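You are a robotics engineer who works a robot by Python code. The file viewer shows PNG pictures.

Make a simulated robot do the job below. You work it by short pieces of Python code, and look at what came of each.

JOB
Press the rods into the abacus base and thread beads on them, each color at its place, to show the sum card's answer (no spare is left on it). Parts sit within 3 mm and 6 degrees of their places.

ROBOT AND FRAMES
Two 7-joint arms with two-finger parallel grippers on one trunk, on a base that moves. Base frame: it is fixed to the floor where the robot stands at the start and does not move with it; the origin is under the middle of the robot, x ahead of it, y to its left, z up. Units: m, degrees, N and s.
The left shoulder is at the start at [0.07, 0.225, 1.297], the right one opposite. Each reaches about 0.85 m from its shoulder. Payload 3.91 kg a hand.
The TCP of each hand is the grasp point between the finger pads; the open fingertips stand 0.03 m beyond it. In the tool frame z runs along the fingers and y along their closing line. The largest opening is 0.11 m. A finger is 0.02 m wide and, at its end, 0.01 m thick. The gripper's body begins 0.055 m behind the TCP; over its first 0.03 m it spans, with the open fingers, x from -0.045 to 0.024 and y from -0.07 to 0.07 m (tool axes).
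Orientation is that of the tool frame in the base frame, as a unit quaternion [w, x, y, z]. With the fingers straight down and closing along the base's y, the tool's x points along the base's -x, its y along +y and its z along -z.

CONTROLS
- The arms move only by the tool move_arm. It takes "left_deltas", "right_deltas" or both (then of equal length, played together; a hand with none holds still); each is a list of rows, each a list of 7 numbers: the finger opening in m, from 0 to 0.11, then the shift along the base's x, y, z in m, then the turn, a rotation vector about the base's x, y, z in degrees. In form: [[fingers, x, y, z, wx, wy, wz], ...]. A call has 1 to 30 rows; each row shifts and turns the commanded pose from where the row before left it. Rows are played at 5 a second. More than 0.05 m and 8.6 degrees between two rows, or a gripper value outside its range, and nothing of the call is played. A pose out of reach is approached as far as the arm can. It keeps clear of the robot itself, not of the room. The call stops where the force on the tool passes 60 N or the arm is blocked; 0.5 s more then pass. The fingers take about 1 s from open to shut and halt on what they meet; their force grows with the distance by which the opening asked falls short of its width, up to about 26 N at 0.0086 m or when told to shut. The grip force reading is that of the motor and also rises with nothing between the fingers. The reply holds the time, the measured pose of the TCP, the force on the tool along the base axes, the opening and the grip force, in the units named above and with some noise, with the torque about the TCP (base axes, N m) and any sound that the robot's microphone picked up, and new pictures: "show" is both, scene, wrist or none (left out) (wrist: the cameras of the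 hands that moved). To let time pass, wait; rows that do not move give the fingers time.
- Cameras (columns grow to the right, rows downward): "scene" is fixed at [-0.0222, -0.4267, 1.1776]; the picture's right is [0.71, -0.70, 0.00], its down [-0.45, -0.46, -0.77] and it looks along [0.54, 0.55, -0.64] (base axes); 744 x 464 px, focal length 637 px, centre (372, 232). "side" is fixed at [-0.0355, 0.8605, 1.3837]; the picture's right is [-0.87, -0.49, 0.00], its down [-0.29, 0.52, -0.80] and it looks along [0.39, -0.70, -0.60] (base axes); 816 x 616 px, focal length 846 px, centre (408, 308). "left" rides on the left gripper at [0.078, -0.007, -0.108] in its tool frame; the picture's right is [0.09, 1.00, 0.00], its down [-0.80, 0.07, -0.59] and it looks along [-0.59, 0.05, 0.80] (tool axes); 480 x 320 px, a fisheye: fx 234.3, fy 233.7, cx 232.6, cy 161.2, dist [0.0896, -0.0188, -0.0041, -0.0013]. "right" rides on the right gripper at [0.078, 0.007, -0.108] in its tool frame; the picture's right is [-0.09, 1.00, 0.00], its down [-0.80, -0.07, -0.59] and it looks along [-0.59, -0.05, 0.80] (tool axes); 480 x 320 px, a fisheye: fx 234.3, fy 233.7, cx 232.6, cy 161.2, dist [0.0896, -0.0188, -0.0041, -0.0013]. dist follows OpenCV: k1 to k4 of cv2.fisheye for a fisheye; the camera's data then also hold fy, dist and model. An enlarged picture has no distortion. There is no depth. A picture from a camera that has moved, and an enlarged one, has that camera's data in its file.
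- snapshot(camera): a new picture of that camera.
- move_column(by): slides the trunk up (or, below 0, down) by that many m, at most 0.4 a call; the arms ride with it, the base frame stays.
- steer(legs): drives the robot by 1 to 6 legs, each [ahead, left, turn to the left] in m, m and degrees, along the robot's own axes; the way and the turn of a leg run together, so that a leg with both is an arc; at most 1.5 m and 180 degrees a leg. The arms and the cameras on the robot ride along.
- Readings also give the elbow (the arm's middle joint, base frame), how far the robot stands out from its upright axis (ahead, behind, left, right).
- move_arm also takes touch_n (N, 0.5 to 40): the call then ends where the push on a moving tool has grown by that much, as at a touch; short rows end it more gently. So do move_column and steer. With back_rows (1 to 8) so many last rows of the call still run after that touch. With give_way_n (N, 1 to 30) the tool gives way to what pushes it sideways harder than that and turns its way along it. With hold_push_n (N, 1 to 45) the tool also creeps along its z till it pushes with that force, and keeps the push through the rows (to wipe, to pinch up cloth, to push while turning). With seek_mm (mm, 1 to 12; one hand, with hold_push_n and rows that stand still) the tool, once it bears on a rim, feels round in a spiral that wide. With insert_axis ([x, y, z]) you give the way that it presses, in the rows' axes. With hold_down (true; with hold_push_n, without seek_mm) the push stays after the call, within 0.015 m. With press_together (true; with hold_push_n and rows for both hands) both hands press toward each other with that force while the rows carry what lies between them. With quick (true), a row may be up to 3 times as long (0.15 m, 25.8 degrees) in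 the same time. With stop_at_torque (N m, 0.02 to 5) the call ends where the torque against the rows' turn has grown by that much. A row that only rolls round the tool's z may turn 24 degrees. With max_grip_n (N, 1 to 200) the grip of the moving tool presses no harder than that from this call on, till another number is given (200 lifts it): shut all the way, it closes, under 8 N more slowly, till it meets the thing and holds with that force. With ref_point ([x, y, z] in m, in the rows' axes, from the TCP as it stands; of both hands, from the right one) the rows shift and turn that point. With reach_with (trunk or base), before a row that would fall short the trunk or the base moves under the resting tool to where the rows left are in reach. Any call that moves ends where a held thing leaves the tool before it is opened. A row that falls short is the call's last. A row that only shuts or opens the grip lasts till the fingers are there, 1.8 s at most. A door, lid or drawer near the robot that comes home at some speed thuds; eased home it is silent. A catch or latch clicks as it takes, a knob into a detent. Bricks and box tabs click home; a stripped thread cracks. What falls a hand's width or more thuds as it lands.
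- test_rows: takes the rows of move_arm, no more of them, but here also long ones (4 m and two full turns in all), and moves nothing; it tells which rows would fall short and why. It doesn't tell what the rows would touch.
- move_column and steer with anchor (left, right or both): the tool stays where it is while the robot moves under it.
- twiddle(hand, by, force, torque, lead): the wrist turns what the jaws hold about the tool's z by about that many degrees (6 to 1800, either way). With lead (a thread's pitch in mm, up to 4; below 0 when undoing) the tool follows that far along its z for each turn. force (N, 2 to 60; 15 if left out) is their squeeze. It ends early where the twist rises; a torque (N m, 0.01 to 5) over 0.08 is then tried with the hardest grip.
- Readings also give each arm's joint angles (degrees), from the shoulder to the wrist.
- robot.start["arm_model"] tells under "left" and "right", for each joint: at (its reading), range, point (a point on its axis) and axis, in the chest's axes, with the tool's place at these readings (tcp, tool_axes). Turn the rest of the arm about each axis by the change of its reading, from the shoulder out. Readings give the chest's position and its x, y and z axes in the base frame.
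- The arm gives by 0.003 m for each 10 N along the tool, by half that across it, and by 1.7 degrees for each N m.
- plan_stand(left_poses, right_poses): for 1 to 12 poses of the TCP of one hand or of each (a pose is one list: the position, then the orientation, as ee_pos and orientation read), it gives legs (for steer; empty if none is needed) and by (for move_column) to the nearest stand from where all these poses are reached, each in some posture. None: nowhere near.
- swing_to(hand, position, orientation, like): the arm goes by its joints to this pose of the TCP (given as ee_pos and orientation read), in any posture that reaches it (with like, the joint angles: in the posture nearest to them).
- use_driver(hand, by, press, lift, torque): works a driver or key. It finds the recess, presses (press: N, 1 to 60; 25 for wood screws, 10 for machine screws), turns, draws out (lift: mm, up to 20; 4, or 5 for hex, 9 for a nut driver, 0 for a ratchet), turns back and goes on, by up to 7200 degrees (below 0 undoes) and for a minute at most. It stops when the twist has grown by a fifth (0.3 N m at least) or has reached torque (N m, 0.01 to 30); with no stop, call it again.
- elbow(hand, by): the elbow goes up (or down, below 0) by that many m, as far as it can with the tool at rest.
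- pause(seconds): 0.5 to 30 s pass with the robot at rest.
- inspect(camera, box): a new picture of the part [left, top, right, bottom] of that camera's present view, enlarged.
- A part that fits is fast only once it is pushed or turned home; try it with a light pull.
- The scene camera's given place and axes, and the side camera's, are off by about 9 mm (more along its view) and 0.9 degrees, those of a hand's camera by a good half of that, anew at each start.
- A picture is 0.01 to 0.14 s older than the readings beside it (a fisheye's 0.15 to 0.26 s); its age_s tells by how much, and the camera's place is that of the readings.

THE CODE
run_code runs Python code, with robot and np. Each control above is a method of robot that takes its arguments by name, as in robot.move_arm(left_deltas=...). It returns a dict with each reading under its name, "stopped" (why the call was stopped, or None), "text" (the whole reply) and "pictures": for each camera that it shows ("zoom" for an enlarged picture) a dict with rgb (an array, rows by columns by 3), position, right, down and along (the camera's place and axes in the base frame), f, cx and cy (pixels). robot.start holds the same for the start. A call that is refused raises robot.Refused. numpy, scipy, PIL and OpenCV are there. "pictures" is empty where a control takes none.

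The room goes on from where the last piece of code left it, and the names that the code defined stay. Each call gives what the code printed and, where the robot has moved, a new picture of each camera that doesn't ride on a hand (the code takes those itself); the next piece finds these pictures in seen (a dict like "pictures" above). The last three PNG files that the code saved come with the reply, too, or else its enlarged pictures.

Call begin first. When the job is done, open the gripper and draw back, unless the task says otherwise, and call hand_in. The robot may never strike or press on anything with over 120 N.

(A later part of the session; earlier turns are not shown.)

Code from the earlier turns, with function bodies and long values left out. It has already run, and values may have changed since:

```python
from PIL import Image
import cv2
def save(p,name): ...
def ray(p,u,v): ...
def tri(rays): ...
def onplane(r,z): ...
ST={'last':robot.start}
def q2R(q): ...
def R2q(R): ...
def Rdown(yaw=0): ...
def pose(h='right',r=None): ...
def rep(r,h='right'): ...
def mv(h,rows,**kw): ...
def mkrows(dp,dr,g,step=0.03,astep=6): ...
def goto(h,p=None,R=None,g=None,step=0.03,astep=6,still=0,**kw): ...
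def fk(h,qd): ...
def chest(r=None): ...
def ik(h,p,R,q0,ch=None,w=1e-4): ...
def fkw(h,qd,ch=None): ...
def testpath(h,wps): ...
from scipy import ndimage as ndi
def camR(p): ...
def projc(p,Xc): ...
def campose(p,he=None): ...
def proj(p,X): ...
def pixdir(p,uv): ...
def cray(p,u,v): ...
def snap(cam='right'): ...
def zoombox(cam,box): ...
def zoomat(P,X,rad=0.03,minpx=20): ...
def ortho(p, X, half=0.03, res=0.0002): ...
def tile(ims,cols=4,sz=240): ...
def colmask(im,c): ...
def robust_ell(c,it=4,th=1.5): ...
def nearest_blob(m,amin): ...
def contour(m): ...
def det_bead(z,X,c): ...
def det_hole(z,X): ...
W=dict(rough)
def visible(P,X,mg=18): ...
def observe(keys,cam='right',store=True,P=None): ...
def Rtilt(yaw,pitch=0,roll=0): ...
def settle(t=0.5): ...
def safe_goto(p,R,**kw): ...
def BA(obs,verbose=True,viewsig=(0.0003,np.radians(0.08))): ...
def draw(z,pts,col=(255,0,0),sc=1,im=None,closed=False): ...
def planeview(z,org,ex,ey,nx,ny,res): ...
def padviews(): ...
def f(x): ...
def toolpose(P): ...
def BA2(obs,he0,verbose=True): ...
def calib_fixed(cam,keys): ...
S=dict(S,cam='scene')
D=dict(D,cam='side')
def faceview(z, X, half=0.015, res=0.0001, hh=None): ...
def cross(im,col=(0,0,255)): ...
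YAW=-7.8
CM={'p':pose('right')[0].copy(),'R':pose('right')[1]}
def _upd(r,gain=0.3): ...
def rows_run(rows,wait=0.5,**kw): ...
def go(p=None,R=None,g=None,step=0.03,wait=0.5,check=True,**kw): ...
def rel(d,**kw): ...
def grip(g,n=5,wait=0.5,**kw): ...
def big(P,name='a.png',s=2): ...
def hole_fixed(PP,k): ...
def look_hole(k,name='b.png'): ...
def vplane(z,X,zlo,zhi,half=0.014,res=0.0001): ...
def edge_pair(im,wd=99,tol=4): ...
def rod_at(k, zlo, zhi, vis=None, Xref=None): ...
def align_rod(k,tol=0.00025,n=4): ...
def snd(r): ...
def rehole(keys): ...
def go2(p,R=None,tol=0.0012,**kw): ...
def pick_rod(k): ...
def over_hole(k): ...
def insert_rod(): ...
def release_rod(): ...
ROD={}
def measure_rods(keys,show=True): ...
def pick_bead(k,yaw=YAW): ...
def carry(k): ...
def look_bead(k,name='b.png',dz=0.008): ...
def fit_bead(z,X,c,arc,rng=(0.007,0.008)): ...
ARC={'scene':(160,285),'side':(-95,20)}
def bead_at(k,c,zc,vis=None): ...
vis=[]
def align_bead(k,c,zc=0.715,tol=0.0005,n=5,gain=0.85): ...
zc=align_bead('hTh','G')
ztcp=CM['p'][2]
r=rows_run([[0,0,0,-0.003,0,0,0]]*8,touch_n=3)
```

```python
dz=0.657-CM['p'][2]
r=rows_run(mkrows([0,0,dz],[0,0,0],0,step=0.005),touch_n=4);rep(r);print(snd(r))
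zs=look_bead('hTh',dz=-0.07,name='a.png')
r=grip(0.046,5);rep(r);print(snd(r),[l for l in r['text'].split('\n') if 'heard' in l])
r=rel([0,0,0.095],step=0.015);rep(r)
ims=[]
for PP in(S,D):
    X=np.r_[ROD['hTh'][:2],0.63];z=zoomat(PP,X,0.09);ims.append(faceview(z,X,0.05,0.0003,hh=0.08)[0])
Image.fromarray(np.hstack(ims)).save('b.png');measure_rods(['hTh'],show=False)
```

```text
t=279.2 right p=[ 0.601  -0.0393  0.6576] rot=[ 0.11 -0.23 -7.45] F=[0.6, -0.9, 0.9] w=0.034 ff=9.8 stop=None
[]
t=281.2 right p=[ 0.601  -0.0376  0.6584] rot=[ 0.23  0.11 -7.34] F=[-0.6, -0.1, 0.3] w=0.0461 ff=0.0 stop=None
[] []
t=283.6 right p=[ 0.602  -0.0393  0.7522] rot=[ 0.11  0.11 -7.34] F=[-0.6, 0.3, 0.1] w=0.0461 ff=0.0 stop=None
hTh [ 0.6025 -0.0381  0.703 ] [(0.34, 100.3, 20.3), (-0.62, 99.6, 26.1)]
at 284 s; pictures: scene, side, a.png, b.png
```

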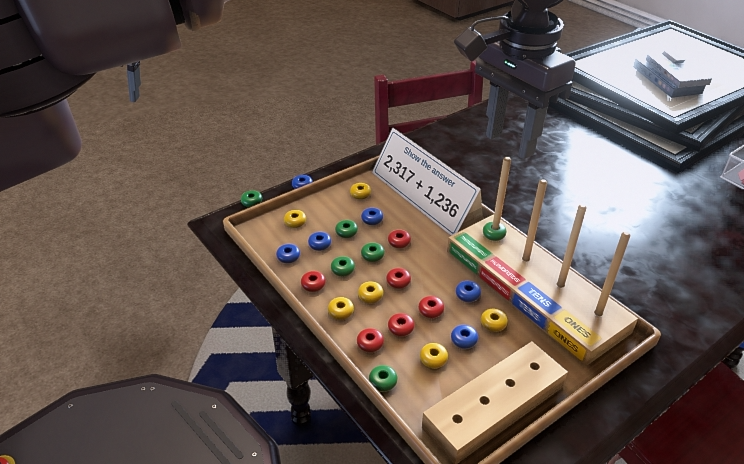

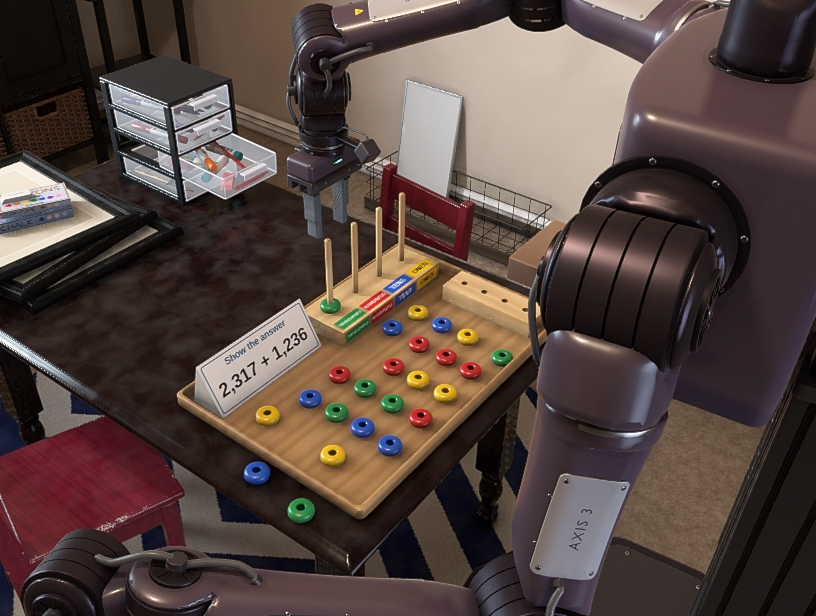

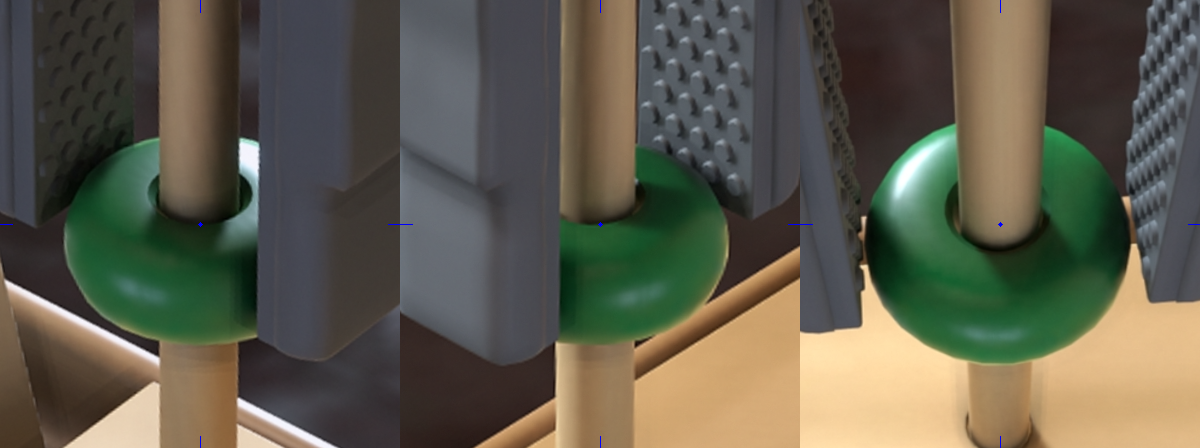

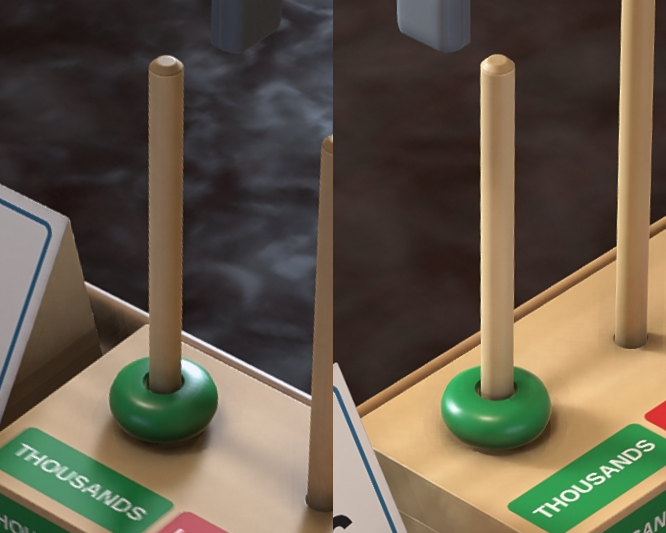

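```python
ZG=0.5742;CNT={'hTh':1,'hH':0,'hT':0,'hO':0}
def pick_bead(k,yaw=YAW):
    X=W[k];R=Rdown(yaw)
    r=go([X[0],X[1],max(0.66,min(CM['p'][2],0.75))],R,g=0.048,wait=0)
    r=go([X[0],X[1],0.61],R,wait=0.5);r=go2([X[0],X[1],0.596],R);rep(r)
    r=go([X[0],X[1],ZG],None,step=0.006,touch_n=5);rep(r)
    if r['stopped']:
        assert r['right_ee_pos'][2]<0.575,r['stopped']
        r=rel([0,0,0.0015]);rep(r)
    elif r['right_ee_pos'][2]>ZG+0.0015:
        r=rows_run([[0.048,0,0,-0.001,0,0,0]],touch_n=5);rep(r)
    r=grip(0.0,6,max_grip_n=10);rep(r);assert 0.031<r['right_grip_width']<0.036
    r=rel([0,0,0.02],step=0.007,wait=0)
    return r
def remeasure(k):
    off,info=rod_at(None,0.676,0.688,Xref=ROD[k])
    ok=all(96<b<103 and c>8 for a,b,c in info) and np.linalg.norm(off)<0.004
    print('  rod moved',(off*1000).round(2),[(float(a),float(b),float(c)) for a,b,c in info],ok);assert ok
    ROD[k][:2]+=off;W[k][:2]=ROD[k][:2]
def thread(k,c):
    remeasure(k)
    zc=align_bead(k,c,tol=0.0006);hold=CM['p'][2]-zc
    r=rows_run([[0,0,0,-0.003,0,0,0]]*8,touch_n=3);rep(r);assert not r['stopped'],r['stopped']
    zt=max(0.657,0.5703+0.0145*CNT[k]+0.0072+0.004+hold)
    r=rows_run(mkrows([0,0,zt-CM['p'][2]],[0,0,0],0,step=0.005),touch_n=4);rep(r);print('  hold',round(hold,4),'zt',round(zt,4),snd(r))
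    assert r['right_ee_pos'][2]<0.69
    r=grip(0.046,5);print('  released',r['right_grip_width'],snd(r),[l for l in r['text'].split('\n') if 'heard' in l])
    r=rel([0,0,0.752-CM['p'][2]],step=0.015);rep(r);CNT[k]+=1
def stack_img(k):
    ims=[]
    for PP in(S,D):
        X=np.r_[ROD[k][:2],0.63];z=zoomat(PP,X,0.09);ims.append(faceview(z,X,0.04,0.0004,hh=0.08)[0])
    return np.hstack(ims)
def do_bead(b,k,yaw=YAW):
    print('==',b,k);pick_bead(b,yaw);print('  joints',ST['last']['right_joint angles']);carry(k);thread(k,b[0]);return np.hstack([cv2.resize(v,(225,200)) for v in ST['vis']]),stack_img(k)
def show(res,name='a.png'):
    Image.fromarray(np.hstack([np.vstack([cv2.resize(a,(400,178)),b]) for a,b in res])).save(name)
res=[do_bead('G1','hTh',5)];show(res)
```

```text
== G1 hTh
t=291.2 right p=[0.4681 0.074  0.5954] rot=[-0.11  0.11  5.16] F=[-0.2, -0.2, 0.0] w=0.0481 ff=0.2 stop=None
t=293.1 right p=[0.4695 0.0764 0.5751] rot=[-0.11  0.11  5.16] F=[-0.6, -0.1, -0.3] w=0.0481 ff=0.0 stop=None
t=296.8 right p=[0.4688 0.0754 0.5743] rot=[-0.46  0.23  5.27] F=[-0.1, -1.1, 0.3] w=0.033 ff=9.4 stop=None
  joints [79.2, 17.2, -115.8, 79.2, -60.2, -3.5, 148.1]
t=302.8 right p=[ 0.6006 -0.0383  0.753 ] rot=[ 0.46 -0.23 -7.91] F=[0.2, -0.2, -1.5] w=0.033 ff=9.4 stop=None
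t=304.9 right p=[ 0.6008 -0.04    0.7429] rot=[ 0.    0.11 -7.68] F=[0.2, 0.9, -0.4] w=0.033 ff=9.8 stop=None
  rod moved [-0.01  0.03] [(-0.03, 100.4, 20.8), (-0.01, 99.6, 26.0)] True
  off [-1.75 -1.85] [0.7159 0.7165] [(0.93, 1.0), (0.95, 0.97)]
  off [-0.21 -0.02] [0.712  0.7126] [(0.92, 1.0), (0.98, 0.98)]
t=308.7 right p=[ 0.6044 -0.0389  0.7141] rot=[-0.11 -0.23 -7.68] F=[0.5, 0.1, -0.1] w=0.0319 ff=10.3 stop=None
t=312.1 right p=[ 0.6042 -0.0391  0.6566] rot=[-0.11 -0.23 -7.68] F=[-0.6, -1.1, 0.0] w=0.0319 ff=10.0 stop=None
  hold 0.027 zt 0.657 []
  released 0.0462 [] []
t=316.5 right p=[ 0.6045 -0.0374  0.7526] rot=[-0.23  0.11 -7.57] F=[1.0, 0.1, -0.3] w=0.0462 ff=0.0 stop=None
at 316 s; pictures: scene, side, a.png
```

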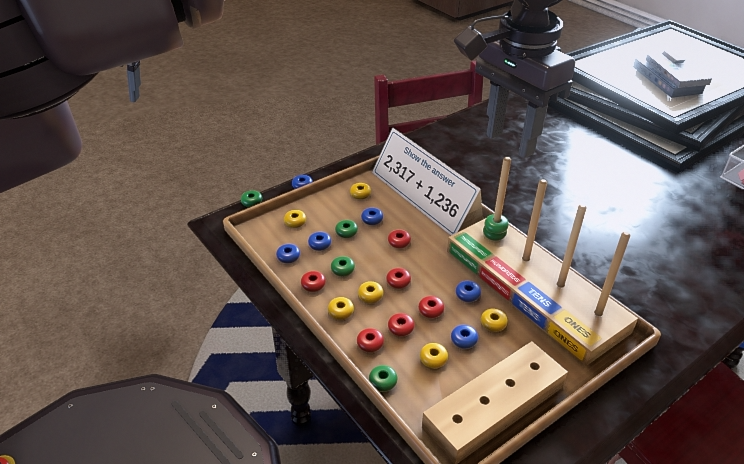

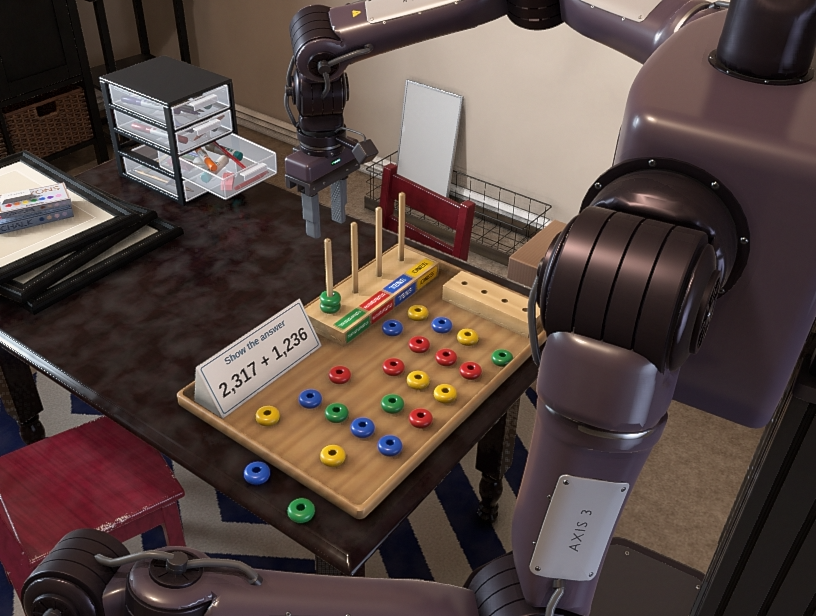

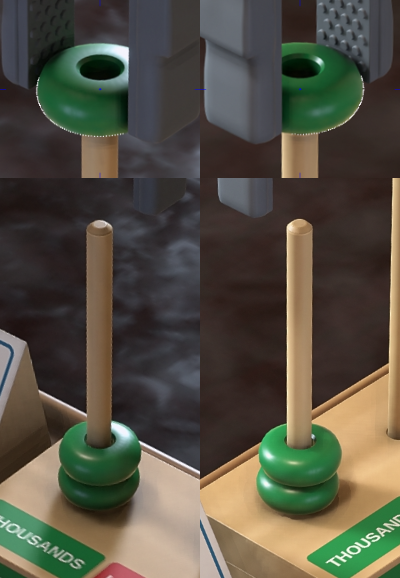

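```python
res=[do_bead('G2','hTh',10)];show(res)
res.append(do_bead('R3','hH'));show(res)
```

```text
== G2 hTh
t=324.4 right p=[0.4183 0.084  0.5978] rot=[ 0.23 -0.34 10.44] F=[0.4, -0.2, 0.0] w=0.0478 ff=0.0 stop=None
t=326.2 right p=[0.418  0.0831 0.574 ] rot=[ 0.23 -0.34 10.44] F=[-0.5, 0.1, -0.5] w=0.0478 ff=0.1 stop=None
t=330.0 right p=[0.4173 0.0827 0.5743] rot=[ 0.11 -0.11 10.1 ] F=[0.8, 1.6, 1.3] w=0.0322 ff=7.9 stop=None
  joints [80.1, 19.2, -118.2, 90.5, -58.5, -8.3, 151.0]
t=336.4 right p=[ 0.6015 -0.0378  0.7557] rot=[-0.23 -0.11 -7.57] F=[-0.9, 0.6, 0.6] w=0.0322 ff=8.3 stop=None
t=337.8 right p=[ 0.601  -0.0382  0.7434] rot=[ 0.34 -0.11 -8.15] F=[-0.1, -0.3, -0.3] w=0.0322 ff=8.4 stop=None
  rod moved [0.1  0.05] [(0.01, 100.4, 20.7), (-0.11, 99.5, 26.4)] True
  off [-1.76  0.49] [0.7168 0.7173] [(0.92, 1.0), (0.94, 0.97)]
  off [ 0.   -0.55] [0.7122 0.7127] [(0.92, 1.0), (0.95, 0.98)]
t=342.0 right p=[ 0.6059 -0.0398  0.7144] rot=[ 0.34  0.   -8.15] F=[-0.4, 0.0, -0.6] w=0.0322 ff=8.4 stop=None
t=345.3 right p=[ 0.6043 -0.0394  0.6568] rot=[ 0.34 -0.11 -8.02] F=[0.4, 0.3, -1.1] w=0.0322 ff=8.5 stop=None
  hold 0.026 zt 0.657 []
  released 0.046 [] []
t=349.9 right p=[ 0.6042 -0.0385  0.7513] rot=[-0.11 -0.23 -7.8 ] F=[-0.9, -0.5, 0.1] w=0.046 ff=0.1 stop=None
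== R3 hH
t=357.2 right p=[ 0.4489 -0.0559  0.5962] rot=[-0.11  0.11 -7.8 ] F=[-0.2, 0.4, 0.3] w=0.0479 ff=0.1 stop=None
t=359.1 right p=[ 0.4484 -0.0574  0.5732] rot=[-0.11  0.11 -7.8 ] F=[0.4, -0.1, -0.3] w=0.0479 ff=0.1 stop=None
t=362.5 right p=[ 0.4488 -0.057   0.5746] rot=[-0.11  0.11 -7.8 ] F=[-0.5, -1.3, 3.1] w=0.0345 ff=10.3 stop=None
  joints [78.5, 39.7, -115.2, 90.1, -58.3, -7.6, 147.9]
t=368.2 right p=[ 0.5941 -0.1007  0.7553] rot=[-0.11  0.11 -8.14] F=[-0.4, 0.6, 0.5] w=0.0345 ff=9.8 stop=None
t=369.8 right p=[ 0.5932 -0.1008  0.7426] rot=[ 0.23  0.11 -8.02] F=[0.6, -0.5, -0.9] w=0.0345 ff=9.3 stop=None
  rod moved [0.4  0.28] [(-0.06, 100.1, 16.0), (-0.49, 100.4, 25.1)] True
  off [-1.21 -1.3 ] [0.7151 0.7158] [(0.86, 0.99), (0.77, 0.96)]
  off [ 0.31 -0.47] [0.7118 0.7124] [(0.8, 0.98), (0.77, 0.92)]
t=373.6 right p=[ 0.5959 -0.099   0.7161] rot=[ 0.11  0.11 -8.02] F=[-0.7, -1.4, 1.2] w=0.0345 ff=10.1 stop=None
t=377.5 right p=[ 0.5944 -0.1007  0.6557] rot=[ 0.23  0.11 -8.02] F=[0.7, -0.7, -0.3] w=0.0345 ff=9.7 stop=None
  hold 0.0277 zt 0.657 []
  released 0.0463 [] []
t=381.9 right p=[ 0.5952 -0.1008  0.7513] rot=[ 0.23  0.11 -7.8 ] F=[-0.2, 0.2, 0.0] w=0.0463 ff=0.0 stop=None
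at 382 s; pictures: scene, side, a.png
```

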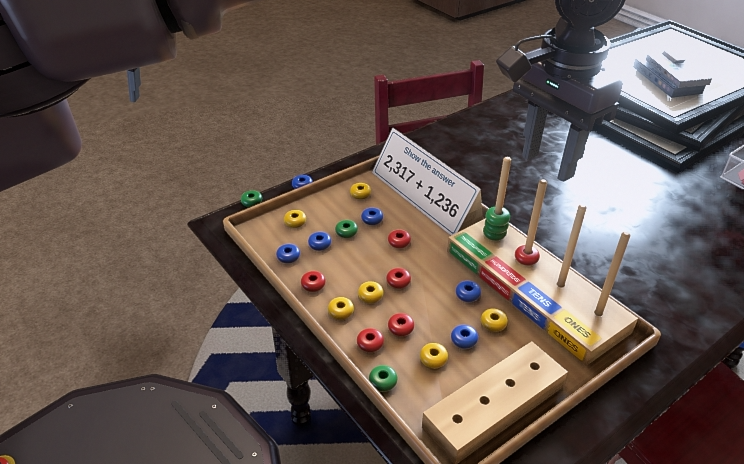

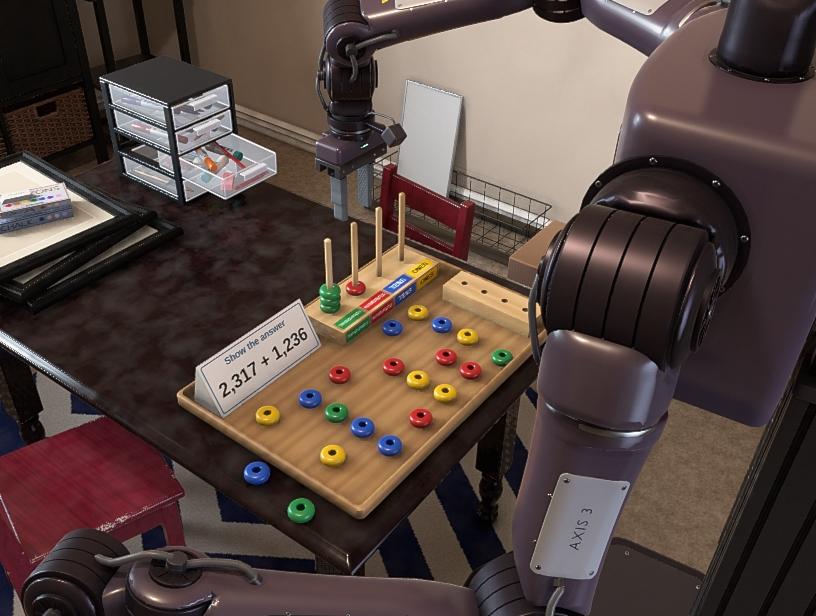

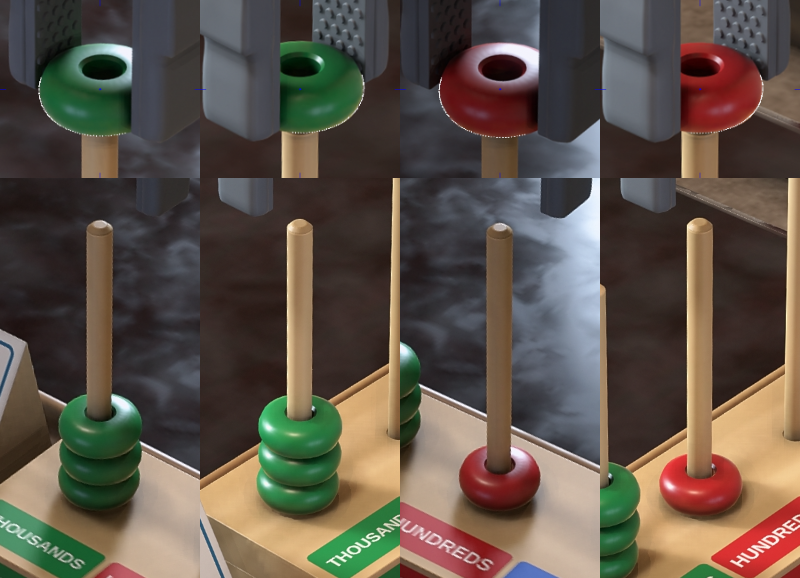

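```python
ZG=0.5746
res=[do_bead('R2','hH')];show(res)
res.append(do_bead('R4','hH'));show(res)
```

```text
== R2 hH
t=388.0 right p=[0.4561 0.0113 0.5954] rot=[ 0.34  0.   -7.91] F=[0.8, 0.1, 0.4] w=0.0474 ff=0.0 stop=None
t=389.8 right p=[0.458  0.0103 0.5749] rot=[ 0.34  0.   -7.91] F=[0.6, 0.6, -0.1] w=0.0474 ff=0.1 stop=None
t=393.2 right p=[0.4566 0.0125 0.5763] rot=[ 0.11 -0.46 -7.91] F=[0.2, 1.6, 2.2] w=0.0345 ff=9.9 stop=None
  joints [78.8, 29.1, -114.8, 86.8, -59.7, -6.8, 155.8]
t=398.6 right p=[ 0.5938 -0.0979  0.754 ] rot=[ 0.11 -0.23 -7.8 ] F=[-0.2, -0.1, 0.6] w=0.0345 ff=10.2 stop=None
t=400.5 right p=[ 0.5929 -0.0987  0.7422] rot=[ 0.11 -0.23 -7.8 ] F=[-0.3, 0.1, -0.2] w=0.0345 ff=9.7 stop=None
  rod moved [0.02 0.01] [(0.0, 100.1, 15.8), (-0.02, 100.4, 24.8)] True
  off [-0.53 -0.28] [0.7134 0.7141] [(0.86, 0.99), (0.77, 0.95)]
t=402.9 right p=[ 0.5939 -0.0993  0.7192] rot=[ 0.11 -0.23 -7.8 ] F=[-0.5, -0.3, 0.3] w=0.0345 ff=9.5 stop=None
t=406.5 right p=[ 0.595  -0.0989  0.6557] rot=[ 0.11 -0.11 -7.8 ] F=[-0.1, -0.2, 0.8] w=0.0345 ff=10.1 stop=None
  hold 0.029 zt 0.657 []
  released 0.0465 [] []
t=410.9 right p=[ 0.5938 -0.0972  0.751 ] rot=[-0.11 -0.11 -8.14] F=[0.2, 0.4, -0.6] w=0.0465 ff=0.0 stop=None
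== R4 hH
t=415.7 right p=[ 0.3981 -0.05    0.5954] rot=[ 0.11  0.23 -8.02] F=[0.4, 0.1, -0.2] w=0.0485 ff=0.1 stop=None
t=417.4 right p=[ 0.397  -0.0508  0.576 ] rot=[ 0.11  0.23 -8.02] F=[-0.6, -0.2, 0.1] w=0.0485 ff=0.1 stop=None
t=420.1 right p=[ 0.3973 -0.0522  0.5762] rot=[ 0.23  0.23 -7.57] F=[0.3, -0.2, -0.2] w=0.0344 ff=10.5 stop=None
  joints [78.8, 44.2, -117.3, 101.6, -57.4, -13.0, 153.0]
t=426.2 right p=[ 0.5955 -0.0989  0.7562] rot=[-0.34 -0.23 -7.8 ] F=[-0.1, -0.9, 0.3] w=0.0344 ff=10.2 stop=None
t=427.7 right p=[ 0.5943 -0.0983  0.7442] rot=[ 0.   -0.11 -7.8 ] F=[0.5, 0.2, 0.0] w=0.0344 ff=10.2 stop=None
  rod moved [-0.02  0.02] [(-0.02, 100.1, 16.0), (0.0, 100.4, 24.6)] True
  off [2.38 0.64] [0.716  0.7165] [(0.9, 1.0), (0.74, 0.95)]
  off [ 0.31 -0.08] [0.712  0.7125] [(0.8, 0.98), (0.74, 0.92)]
t=431.8 right p=[ 0.5938 -0.1001  0.7175] rot=[ 0.11 -0.23 -7.8 ] F=[0.0, -0.2, -0.5] w=0.0344 ff=10.5 stop=None
t=435.1 right p=[ 0.5944 -0.1015  0.6578] rot=[ 0.23 -0.23 -7.68] F=[0.7, 2.5, -0.2] w=0.0344 ff=9.4 stop=None
  hold 0.0276 zt 0.657 []
  released 0.0464 [] []
t=439.5 right p=[ 0.593  -0.1011  0.7536] rot=[ 0.11 -0.11 -8.02] F=[-0.4, 0.1, 0.1] w=0.0464 ff=0.1 stop=None
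at 439 s; pictures: scene, side, a.png
```

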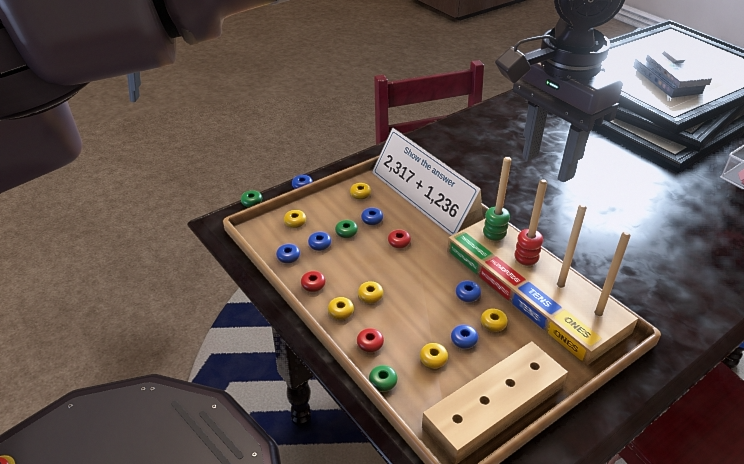

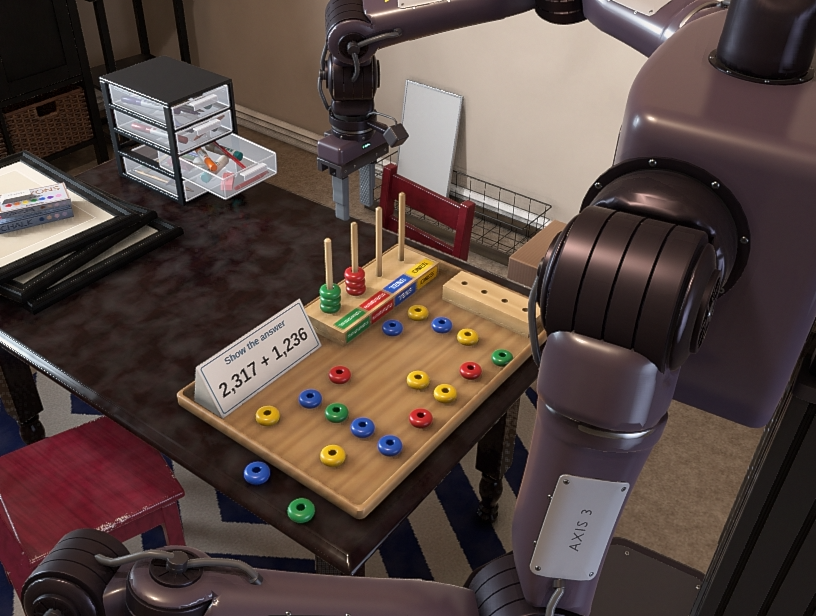

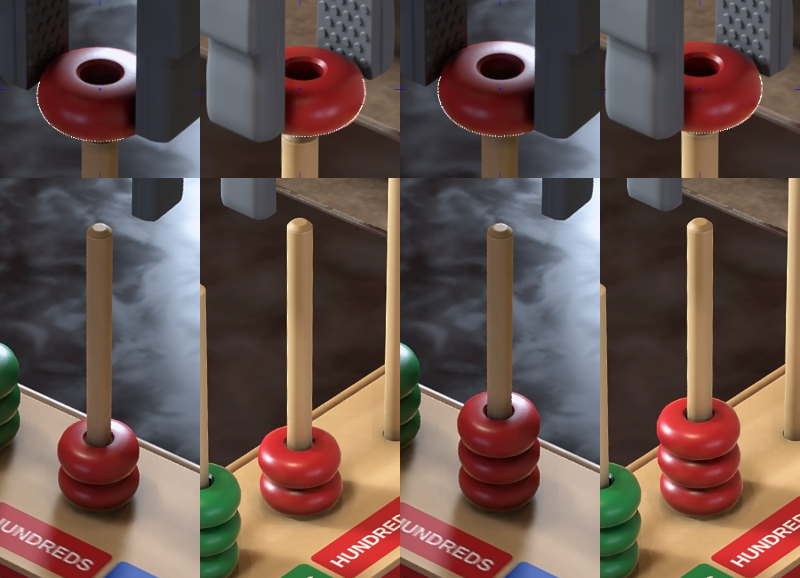

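```python
res=[do_bead('R0','hH',0)];show(res)
res.append(do_bead('R5','hH',0));show(res)
```

```text
== R0 hH
t=447.2 right p=[0.5156 0.0682 0.5948] rot=[-0.11  0.11  0.  ] F=[0.0, -0.1, 0.4] w=0.0484 ff=0.1 stop=None
t=448.9 right p=[0.5196 0.0693 0.5755] rot=[-0.11  0.11  0.  ] F=[-0.6, -0.2, 0.4] w=0.0484 ff=0.0 stop=None
t=451.8 right p=[0.5198 0.069  0.5751] rot=[-0.11  0.23  0.34] F=[0.1, 0.9, 0.7] w=0.0337 ff=9.4 stop=None
  joints [82.1, 11.3, -121.6, 67.1, -57.2, 6.3, 149.4]
t=457.2 right p=[ 0.595  -0.0997  0.7549] rot=[ 0.23 -0.23 -7.68] F=[0.6, -0.4, -0.3] w=0.0337 ff=9.1 stop=None
t=458.5 right p=[ 0.5943 -0.0999  0.7401] rot=[ 0.34  0.23 -8.15] F=[0.6, 1.4, -0.2] w=0.0337 ff=9.1 stop=None
  rod moved [ 0.03 -0.18] [(0.18, 100.1, 15.8), (0.07, 100.3, 25.2)] True
  off [-0.77  0.44] [0.7127 0.7135] [(0.8, 0.98), (0.75, 0.98)]
  off [0.15 0.4 ] [0.7127 0.7135] [(0.84, 0.99), (0.76, 0.99)]
t=462.0 right p=[ 0.595  -0.0994  0.7171] rot=[ 0.34  0.23 -8.15] F=[-1.6, 0.1, 0.2] w=0.0337 ff=9.1 stop=None
t=466.1 right p=[ 0.5952 -0.1002  0.6569] rot=[ 0.34  0.23 -8.15] F=[0.1, -0.2, 0.3] w=0.0337 ff=9.2 stop=None
  hold 0.0286 zt 0.657 []
  released 0.046 [] []
t=470.5 right p=[ 0.5952 -0.0994  0.7525] rot=[-0.11  0.11 -8.02] F=[-0.1, -0.2, 0.1] w=0.046 ff=0.2 stop=None
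== R5 hH
t=478.8 right p=[ 0.3502 -0.0418  0.5948] rot=[ 0.    0.34 -0.23] F=[-0.3, 0.7, -0.1] w=0.048 ff=0.0 stop=None
t=480.7 right p=[ 0.3508 -0.042   0.5738] rot=[ 0.    0.23 -0.11] F=[0.6, 0.4, -0.3] w=0.048 ff=0.0 stop=None
t=483.5 right p=[ 0.351  -0.0424  0.5737] rot=[ 0.11 -0.34 -0.11] F=[0.2, -0.4, 0.8] w=0.0342 ff=9.7 stop=None
  joints [75.5, 47.1, -116.4, 109.8, -57.8, -20.1, 149.4]
t=489.2 right p=[ 0.592  -0.101   0.7548] rot=[ 0.23  0.11 -7.68] F=[-0.2, -0.2, 0.3] w=0.0342 ff=10.0 stop=None
t=490.4 right p=[ 0.5927 -0.0998  0.7423] rot=[-0.11  0.11 -8.15] F=[0.3, 0.9, -0.7] w=0.0342 ff=9.7 stop=None
  rod moved [ 0.02 -0.  ] [(0.01, 100.2, 15.6), (-0.02, 100.4, 25.1)] True
  off [0.2  0.03] [0.7152 0.7159] [(0.86, 0.99), (0.76, 0.98)]
t=492.9 right p=[ 0.5916 -0.0983  0.7191] rot=[-0.23  0.11 -8.15] F=[0.7, -1.4, 1.2] w=0.0342 ff=9.7 stop=None
t=496.0 right p=[ 0.5939 -0.1001  0.6665] rot=[-0.11  0.23 -8.15] F=[-1.5, -0.6, -1.3] w=0.0342 ff=10.1 stop=None
  hold 0.0272 zt 0.6667 []
  released 0.0459 [] []
t=500.2 right p=[ 0.5928 -0.0996  0.7521] rot=[-0.23  0.11 -8.02] F=[0.0, 0.0, -0.1] w=0.0459 ff=0.1 stop=None
at 500 s; pictures: scene, side, a.png
```

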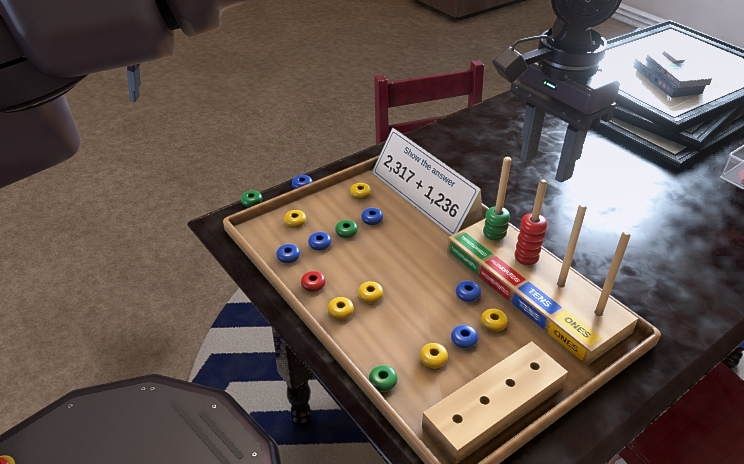

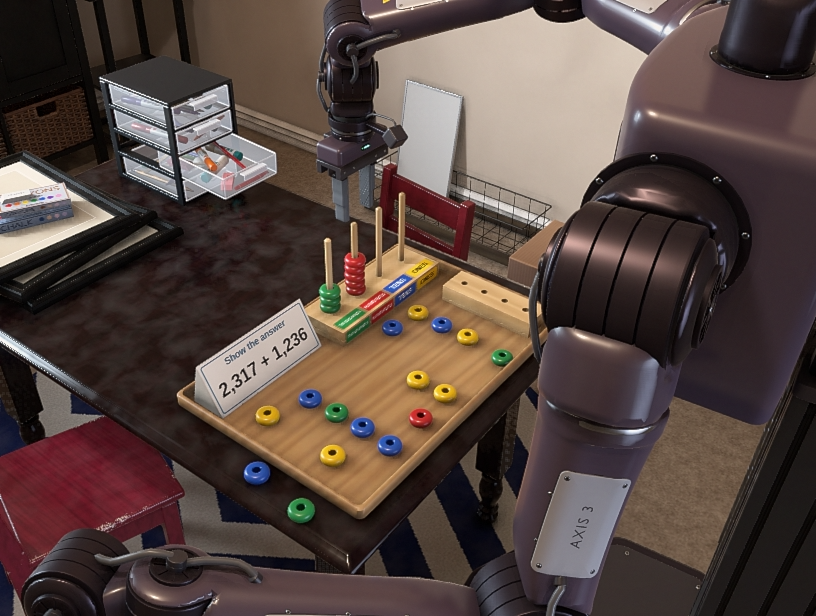

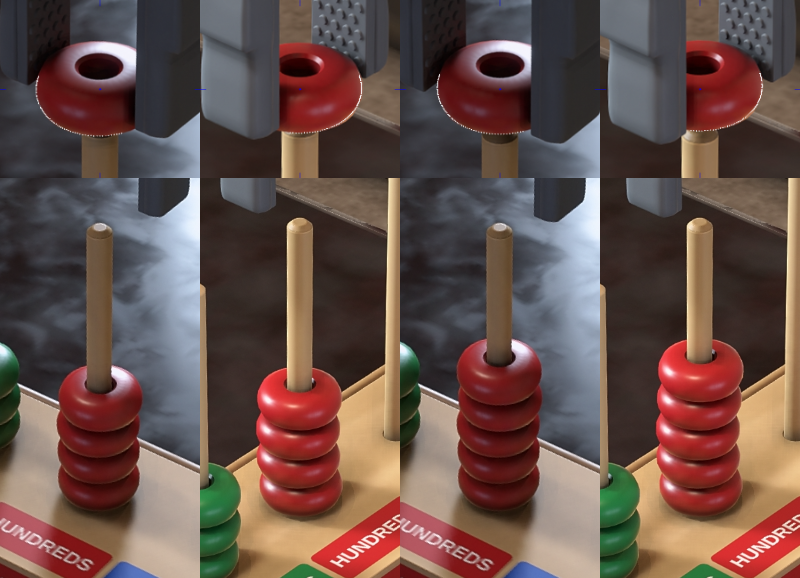

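```python
res=[do_bead('B3','hT')];show(res)
res.append(do_bead('B4','hT'));show(res)
```

```text
== B3 hT
t=506.9 right p=[ 0.506  -0.07    0.5954] rot=[-0.11 -0.23 -7.8 ] F=[1.0, -0.5, -0.6] w=0.0481 ff=0.1 stop=None
t=508.6 right p=[ 0.5065 -0.0697  0.5736] rot=[-0.11 -0.23 -7.8 ] F=[0.0, -0.1, 0.9] w=0.0481 ff=0.1 stop=None
t=511.5 right p=[ 0.507  -0.0695  0.5741] rot=[-0.23 -0.11 -7.8 ] F=[0.6, 0.4, -0.2] w=0.0336 ff=9.6 stop=None
  joints [81.4, 33.1, -119.2, 76.7, -56.4, 1.3, 143.6]
t=516.7 right p=[ 0.5867 -0.1606  0.755 ] rot=[ 0.   -0.11 -7.57] F=[0.3, 0.5, -1.0] w=0.0336 ff=9.2 stop=None
t=518.0 right p=[ 0.5852 -0.1608  0.7428] rot=[-0.34 -0.11 -8.15] F=[-0.2, -0.7, -0.3] w=0.0336 ff=9.5 stop=None
  rod moved [0.28 0.16] [(-0.04, 99.0, 26.5), (-0.32, 100.3, 25.3)] True
  off [-0.16  0.51] [0.715  0.7157] [(1.0, 0.99), (0.99, 0.97)]
t=520.9 right p=[ 0.585  -0.1619  0.7189] rot=[-0.34 -0.11 -8.15] F=[-0.5, 0.3, -0.6] w=0.0332 ff=8.3 stop=None
t=524.4 right p=[ 0.585  -0.1633  0.6582] rot=[ 0.    0.   -8.02] F=[1.4, 0.0, 0.1] w=0.0317 ff=9.9 stop=None
  hold 0.0276 zt 0.657 []
  released 0.046 [] []
t=528.8 right p=[ 0.5853 -0.1612  0.7523] rot=[-0.46  0.   -8.02] F=[0.2, 0.3, 0.8] w=0.046 ff=0.1 stop=None
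== B4 hT
t=535.7 right p=[ 0.4407 -0.1199  0.5943] rot=[ 0.   -0.11 -7.8 ] F=[0.3, -0.8, 0.1] w=0.048 ff=0.1 stop=None
t=537.4 right p=[ 0.4423 -0.1196  0.573 ] rot=[ 0.   -0.11 -7.8 ] F=[-0.5, -0.1, -0.7] w=0.048 ff=0.1 stop=None
t=540.3 right p=[ 0.4418 -0.1195  0.5731] rot=[ 0.   -0.11 -7.8 ] F=[0.4, -0.8, 0.8] w=0.0343 ff=9.9 stop=None
  joints [79.6, 48.3, -117.9, 91.3, -55.2, -6.8, 140.5]
t=545.4 right p=[ 0.5871 -0.1615  0.7565] rot=[ 0.23 -0.11 -7.8 ] F=[-0.2, 0.8, 0.0] w=0.0343 ff=9.6 stop=None
t=546.9 right p=[ 0.5862 -0.1599  0.7449] rot=[-0.23  0.   -7.57] F=[-0.8, 1.0, -0.7] w=0.0343 ff=10.0 stop=None
  rod moved [-0.   -0.01] [(0.0, 99.1, 27.0), (0.01, 100.3, 25.4)] True
  off [0.43 1.34] [0.7184 0.7186] [(1.0, 1.0), (1.0, 0.92)]
  off [ 0.3  -0.25] [0.7123 0.7127] [(0.95, 1.0), (0.99, 0.92)]
t=550.4 right p=[ 0.586  -0.161   0.7154] rot=[-0.23  0.   -7.57] F=[0.1, -0.5, -0.5] w=0.0343 ff=10.6 stop=None
t=554.4 right p=[ 0.5854 -0.1613  0.6572] rot=[-0.11  0.   -7.57] F=[1.1, 0.1, -0.5] w=0.0343 ff=10.5 stop=None
  hold 0.0253 zt 0.657 []
  released 0.0464 [] []
t=558.8 right p=[ 0.5862 -0.1618  0.7521] rot=[-0.23  0.   -8.02] F=[0.1, -0.3, -1.1] w=0.0464 ff=0.0 stop=None
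at 559 s; pictures: scene, side, a.png
```

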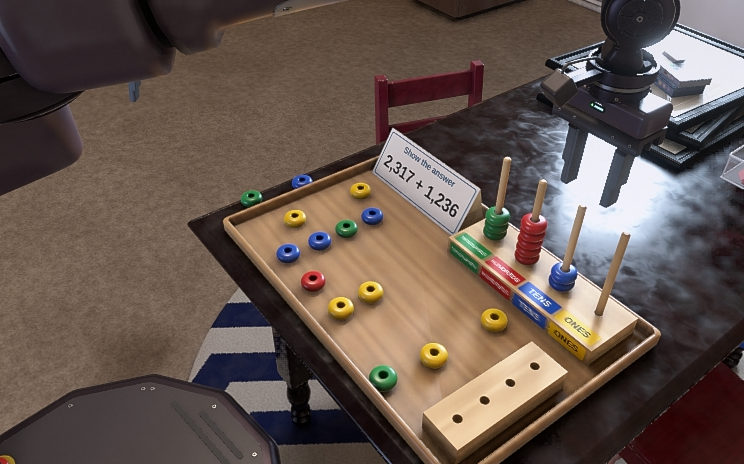

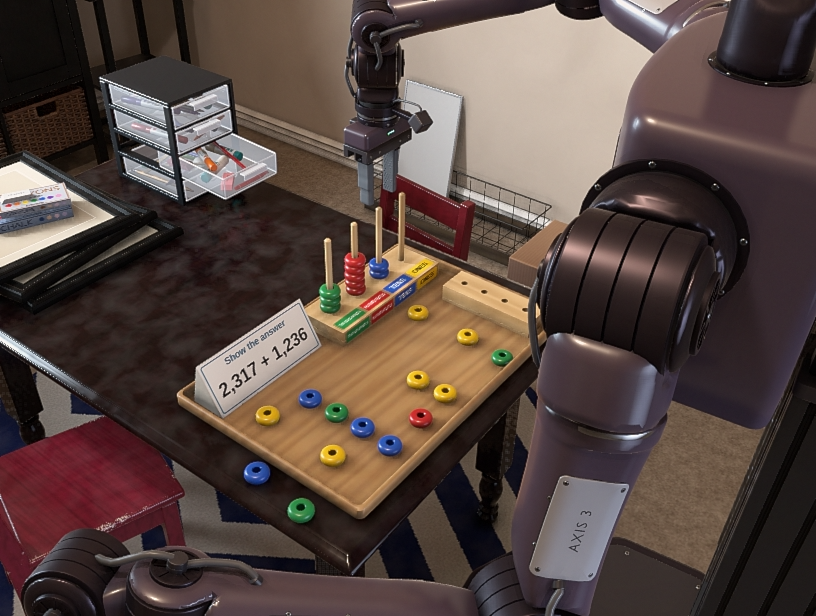

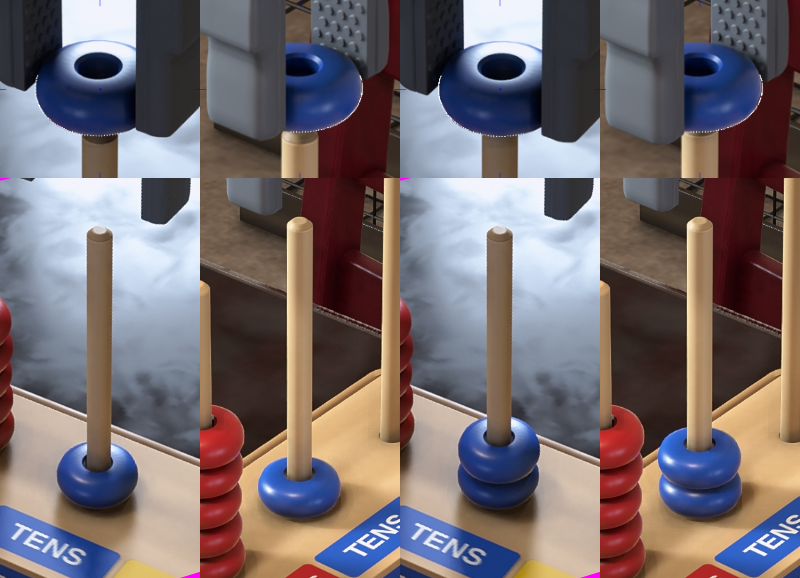

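```python
res=[do_bead('B0','hT',10)];show(res)
res.append(do_bead('B1','hT',15));show(res)
```

```text
== B0 hT
t=566.9 right p=[0.5256 0.1335 0.5965] rot=[ 0.   -0.11  9.87] F=[-0.1, 0.6, 0.2] w=0.0485 ff=0.1 stop=None
t=568.7 right p=[0.5244 0.1329 0.5749] rot=[ 0.   -0.11  9.87] F=[0.7, -0.9, -0.3] w=0.0485 ff=0.0 stop=None
t=571.9 right p=[0.5264 0.1332 0.575 ] rot=[0.23 0.   9.98] F=[-0.1, 0.8, 0.2] w=0.0318 ff=10.2 stop=None
  joints [79.5, -0.2, -122.1, 55.6, -57.7, 9.8, 141.6]
t=578.4 right p=[ 0.5865 -0.161   0.7554] rot=[ 0.    0.   -7.91] F=[0.8, -0.1, -0.2] w=0.0318 ff=10.1 stop=None
t=579.9 right p=[ 0.5856 -0.1612  0.7432] rot=[ 0.    0.   -7.91] F=[-0.1, -0.4, 0.2] w=0.0318 ff=9.8 stop=None
  rod moved [ 0.   -0.01] [(0.01, 99.1, 27.0), (0.0, 100.3, 25.4)] True
  off [-2.15  0.54] [0.7158 0.7164] [(0.99, 0.99), (0.99, 0.88)]
  off [-0.36  0.29] [0.7126 0.7133] [(0.95, 0.99), (0.99, 0.91)]
t=583.7 right p=[ 0.5874 -0.1621  0.7164] rot=[ 0.11  0.   -7.91] F=[0.3, 0.1, -0.5] w=0.0318 ff=10.1 stop=None
t=587.1 right p=[ 0.5872 -0.1623  0.6576] rot=[ 0.11  0.11 -7.91] F=[-1.7, -0.8, 0.8] w=0.0318 ff=10.4 stop=None
  hold 0.0269 zt 0.657 []
  released 0.0461 [] []
t=591.6 right p=[ 0.5865 -0.1613  0.7496] rot=[ 0.11  0.   -7.91] F=[0.1, 0.0, -0.6] w=0.0461 ff=0.0 stop=None
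== B1 hT
t=598.3 right p=[0.4284 0.1454 0.5965] rot=[ 0.    0.46 14.82] F=[-0.7, 0.0, 0.4] w=0.0481 ff=0.0 stop=None
t=600.9 right p=[0.4294 0.1458 0.5749] rot=[ 0.11  0.46 14.82] F=[0.6, 0.2, -0.2] w=0.0481 ff=0.3 stop=None
t=604.0 right p=[0.4287 0.1459 0.5751] rot=[ 0.    0.11 15.06] F=[0.5, -0.3, 1.3] w=0.032 ff=10.3 stop=None
  joints [77.5, 8.4, -114.9, 80.2, -61.9, -6.5, 147.9]
t=611.1 right p=[ 0.5887 -0.1649  0.757 ] rot=[ 0.11  0.23 -7.68] F=[0.7, 0.4, -0.5] w=0.032 ff=10.2 stop=None
t=612.5 right p=[ 0.5862 -0.1585  0.7428] rot=[ 0.23 -0.23 -8.02] F=[-0.5, 0.4, -0.5] w=0.032 ff=9.7 stop=None
  rod moved [ 0.04 -0.  ] [(0.02, 99.1, 26.8), (-0.03, 100.2, 24.1)] True
  off [-0.56  2.31] [0.715  0.7156] [(0.98, 0.99), (0.99, 0.86)]
  off [0.16 0.27] [0.7117 0.7123] [(0.95, 0.99), (1.0, 0.91)]
t=616.0 right p=[ 0.5885 -0.1596  0.7164] rot=[ 0.23 -0.11 -8.02] F=[-1.8, 0.2, -0.2] w=0.032 ff=9.3 stop=None
t=619.3 right p=[ 0.5862 -0.1606  0.6564] rot=[ 0.23 -0.11 -8.02] F=[-0.6, 0.0, -0.3] w=0.032 ff=10.2 stop=None
  hold 0.0281 zt 0.657 []
  released 0.0461 [] []
t=623.7 right p=[ 0.5867 -0.1608  0.7516] rot=[ 0.11 -0.11 -7.8 ] F=[0.5, -0.2, 0.5] w=0.0461 ff=0.1 stop=None
at 624 s; pictures: scene, side, a.png
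```

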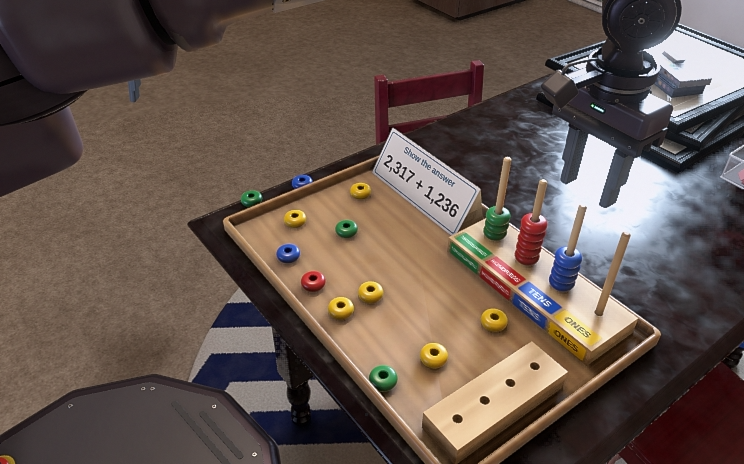

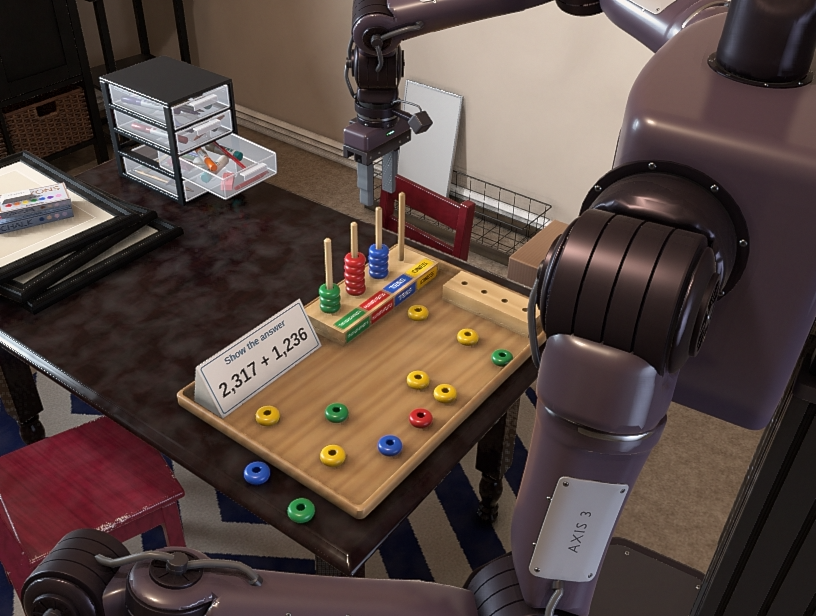

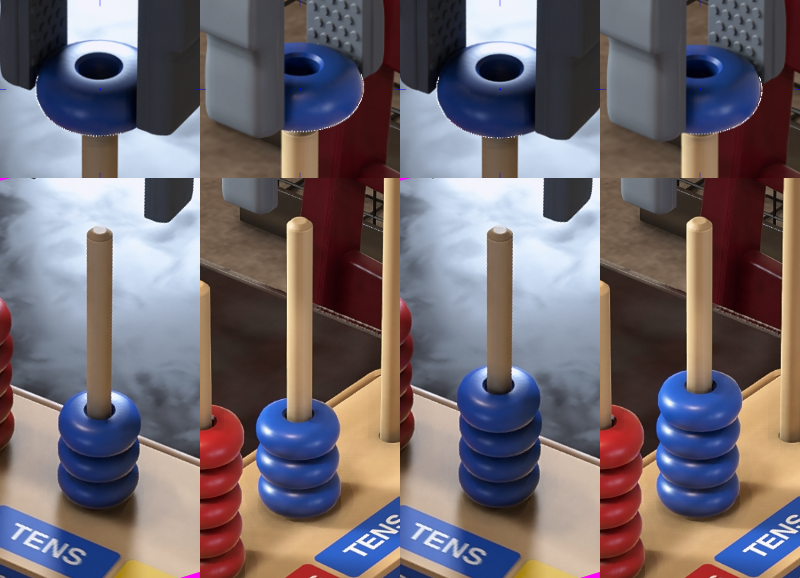

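```python
res=[do_bead('B2','hT',18)];show(res)
res.append(do_bead('Y4','hO'));show(res)
```

```text
== B2 hT
t=630.7 right p=[0.3782 0.1549 0.5962] rot=[-0.12  0.   18.3 ] F=[-0.7, 0.4, 0.0] w=0.0478 ff=0.0 stop=None
t=633.2 right p=[0.3784 0.1566 0.575 ] rot=[-0.12  0.   18.3 ] F=[-0.8, -0.3, -0.1] w=0.0478 ff=0.1 stop=None
t=636.1 right p=[0.379  0.1553 0.5749] rot=[-0.23 -0.46 18.06] F=[0.7, -0.3, 1.2] w=0.0322 ff=8.9 stop=None
  joints [78.2, 7.7, -117.7, 89.2, -60.7, -10.3, 153.6]
t=643.5 right p=[ 0.5863 -0.1612  0.7565] rot=[-0.23  0.   -8.15] F=[-0.1, -0.2, -0.7] w=0.0322 ff=8.1 stop=None
t=644.9 right p=[ 0.587  -0.1589  0.7434] rot=[-0.23  0.   -8.15] F=[0.6, 0.2, 0.1] w=0.0322 ff=8.2 stop=None
  rod moved [0.22 0.02] [(0.07, 99.0, 26.7), (-0.2, 100.2, 25.1)] True
  off [-1.12  0.95] [0.7155 0.7162] [(0.98, 1.0), (1.0, 0.91)]
  off [ 0.38 -0.62] [0.7121 0.7127] [(0.97, 1.0), (1.0, 0.87)]
  off [-0.34 -0.11] [0.7129 0.7135] [(0.97, 1.0), (1.0, 0.9)]
t=649.5 right p=[ 0.587  -0.1607  0.7159] rot=[-0.23  0.   -8.15] F=[-0.1, -0.7, 0.1] w=0.0322 ff=8.6 stop=None
t=652.4 right p=[ 0.5881 -0.1607  0.6643] rot=[-0.11  0.   -8.15] F=[-0.3, -0.9, 0.7] w=0.0319 ff=8.6 stop=None
  hold 0.0265 zt 0.666 []
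  released 0.0459 [] []
t=656.8 right p=[ 0.5875 -0.1617  0.7512] rot=[ 0.   -0.11 -8.02] F=[-0.6, 0.0, 0.6] w=0.0459 ff=0.1 stop=None
== Y4 hO
t=664.1 right p=[ 0.4909 -0.1285  0.5955] rot=[ 0.   -0.23 -7.68] F=[0.0, 0.3, -0.3] w=0.048 ff=0.0 stop=None
t=665.9 right p=[ 0.4907 -0.1275  0.5754] rot=[ 0.   -0.23 -7.68] F=[1.3, 0.5, 1.3] w=0.048 ff=0.0 stop=None
t=668.5 right p=[ 0.4911 -0.1275  0.5756] rot=[-0.46  0.11 -7.91] F=[0.1, 0.8, 1.3] w=0.0342 ff=10.0 stop=None
  joints [81.4, 42.2, -119.8, 80.0, -55.0, 0.6, 137.6]
t=673.6 right p=[ 0.5781 -0.2223  0.7549] rot=[-0.23 -0.34 -7.91] F=[-0.3, 1.2, 0.1] w=0.0342 ff=9.6 stop=None
t=675.0 right p=[ 0.577  -0.2229  0.7427] rot=[-0.11  0.46 -7.68] F=[-0.6, -0.4, -0.4] w=0.0342 ff=9.4 stop=None
  rod moved [0.36 0.18] [(-0.06, 98.3, 22.4), (-0.4, 100.4, 23.8)] True
  off [ 0.58 -0.47] [0.7137 0.7144] [(0.99, 0.87), (0.99, 0.74)]
  off [-0.73  0.35] [0.7118 0.7125] [(0.98, 0.86), (0.99, 0.75)]
  off [ 0.2  -0.16] [0.7117 0.7124] [(0.98, 0.86), (0.99, 0.75)]
t=680.1 right p=[ 0.5768 -0.2237  0.7161] rot=[ 0.    0.46 -7.68] F=[0.7, 0.8, -0.3] w=0.0342 ff=9.7 stop=None
t=683.4 right p=[ 0.5774 -0.2231  0.6554] rot=[ 0.    0.46 -7.68] F=[0.2, -0.2, 1.1] w=0.0342 ff=10.2 stop=None
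  hold 0.029 zt 0.657 []
  released 0.0464 [] []
t=687.7 right p=[ 0.5754 -0.2238  0.7524] rot=[ 0.    0.11 -7.68] F=[0.4, -0.2, -0.4] w=0.0464 ff=0.0 stop=None
at 688 s; pictures: scene, side, a.png
```

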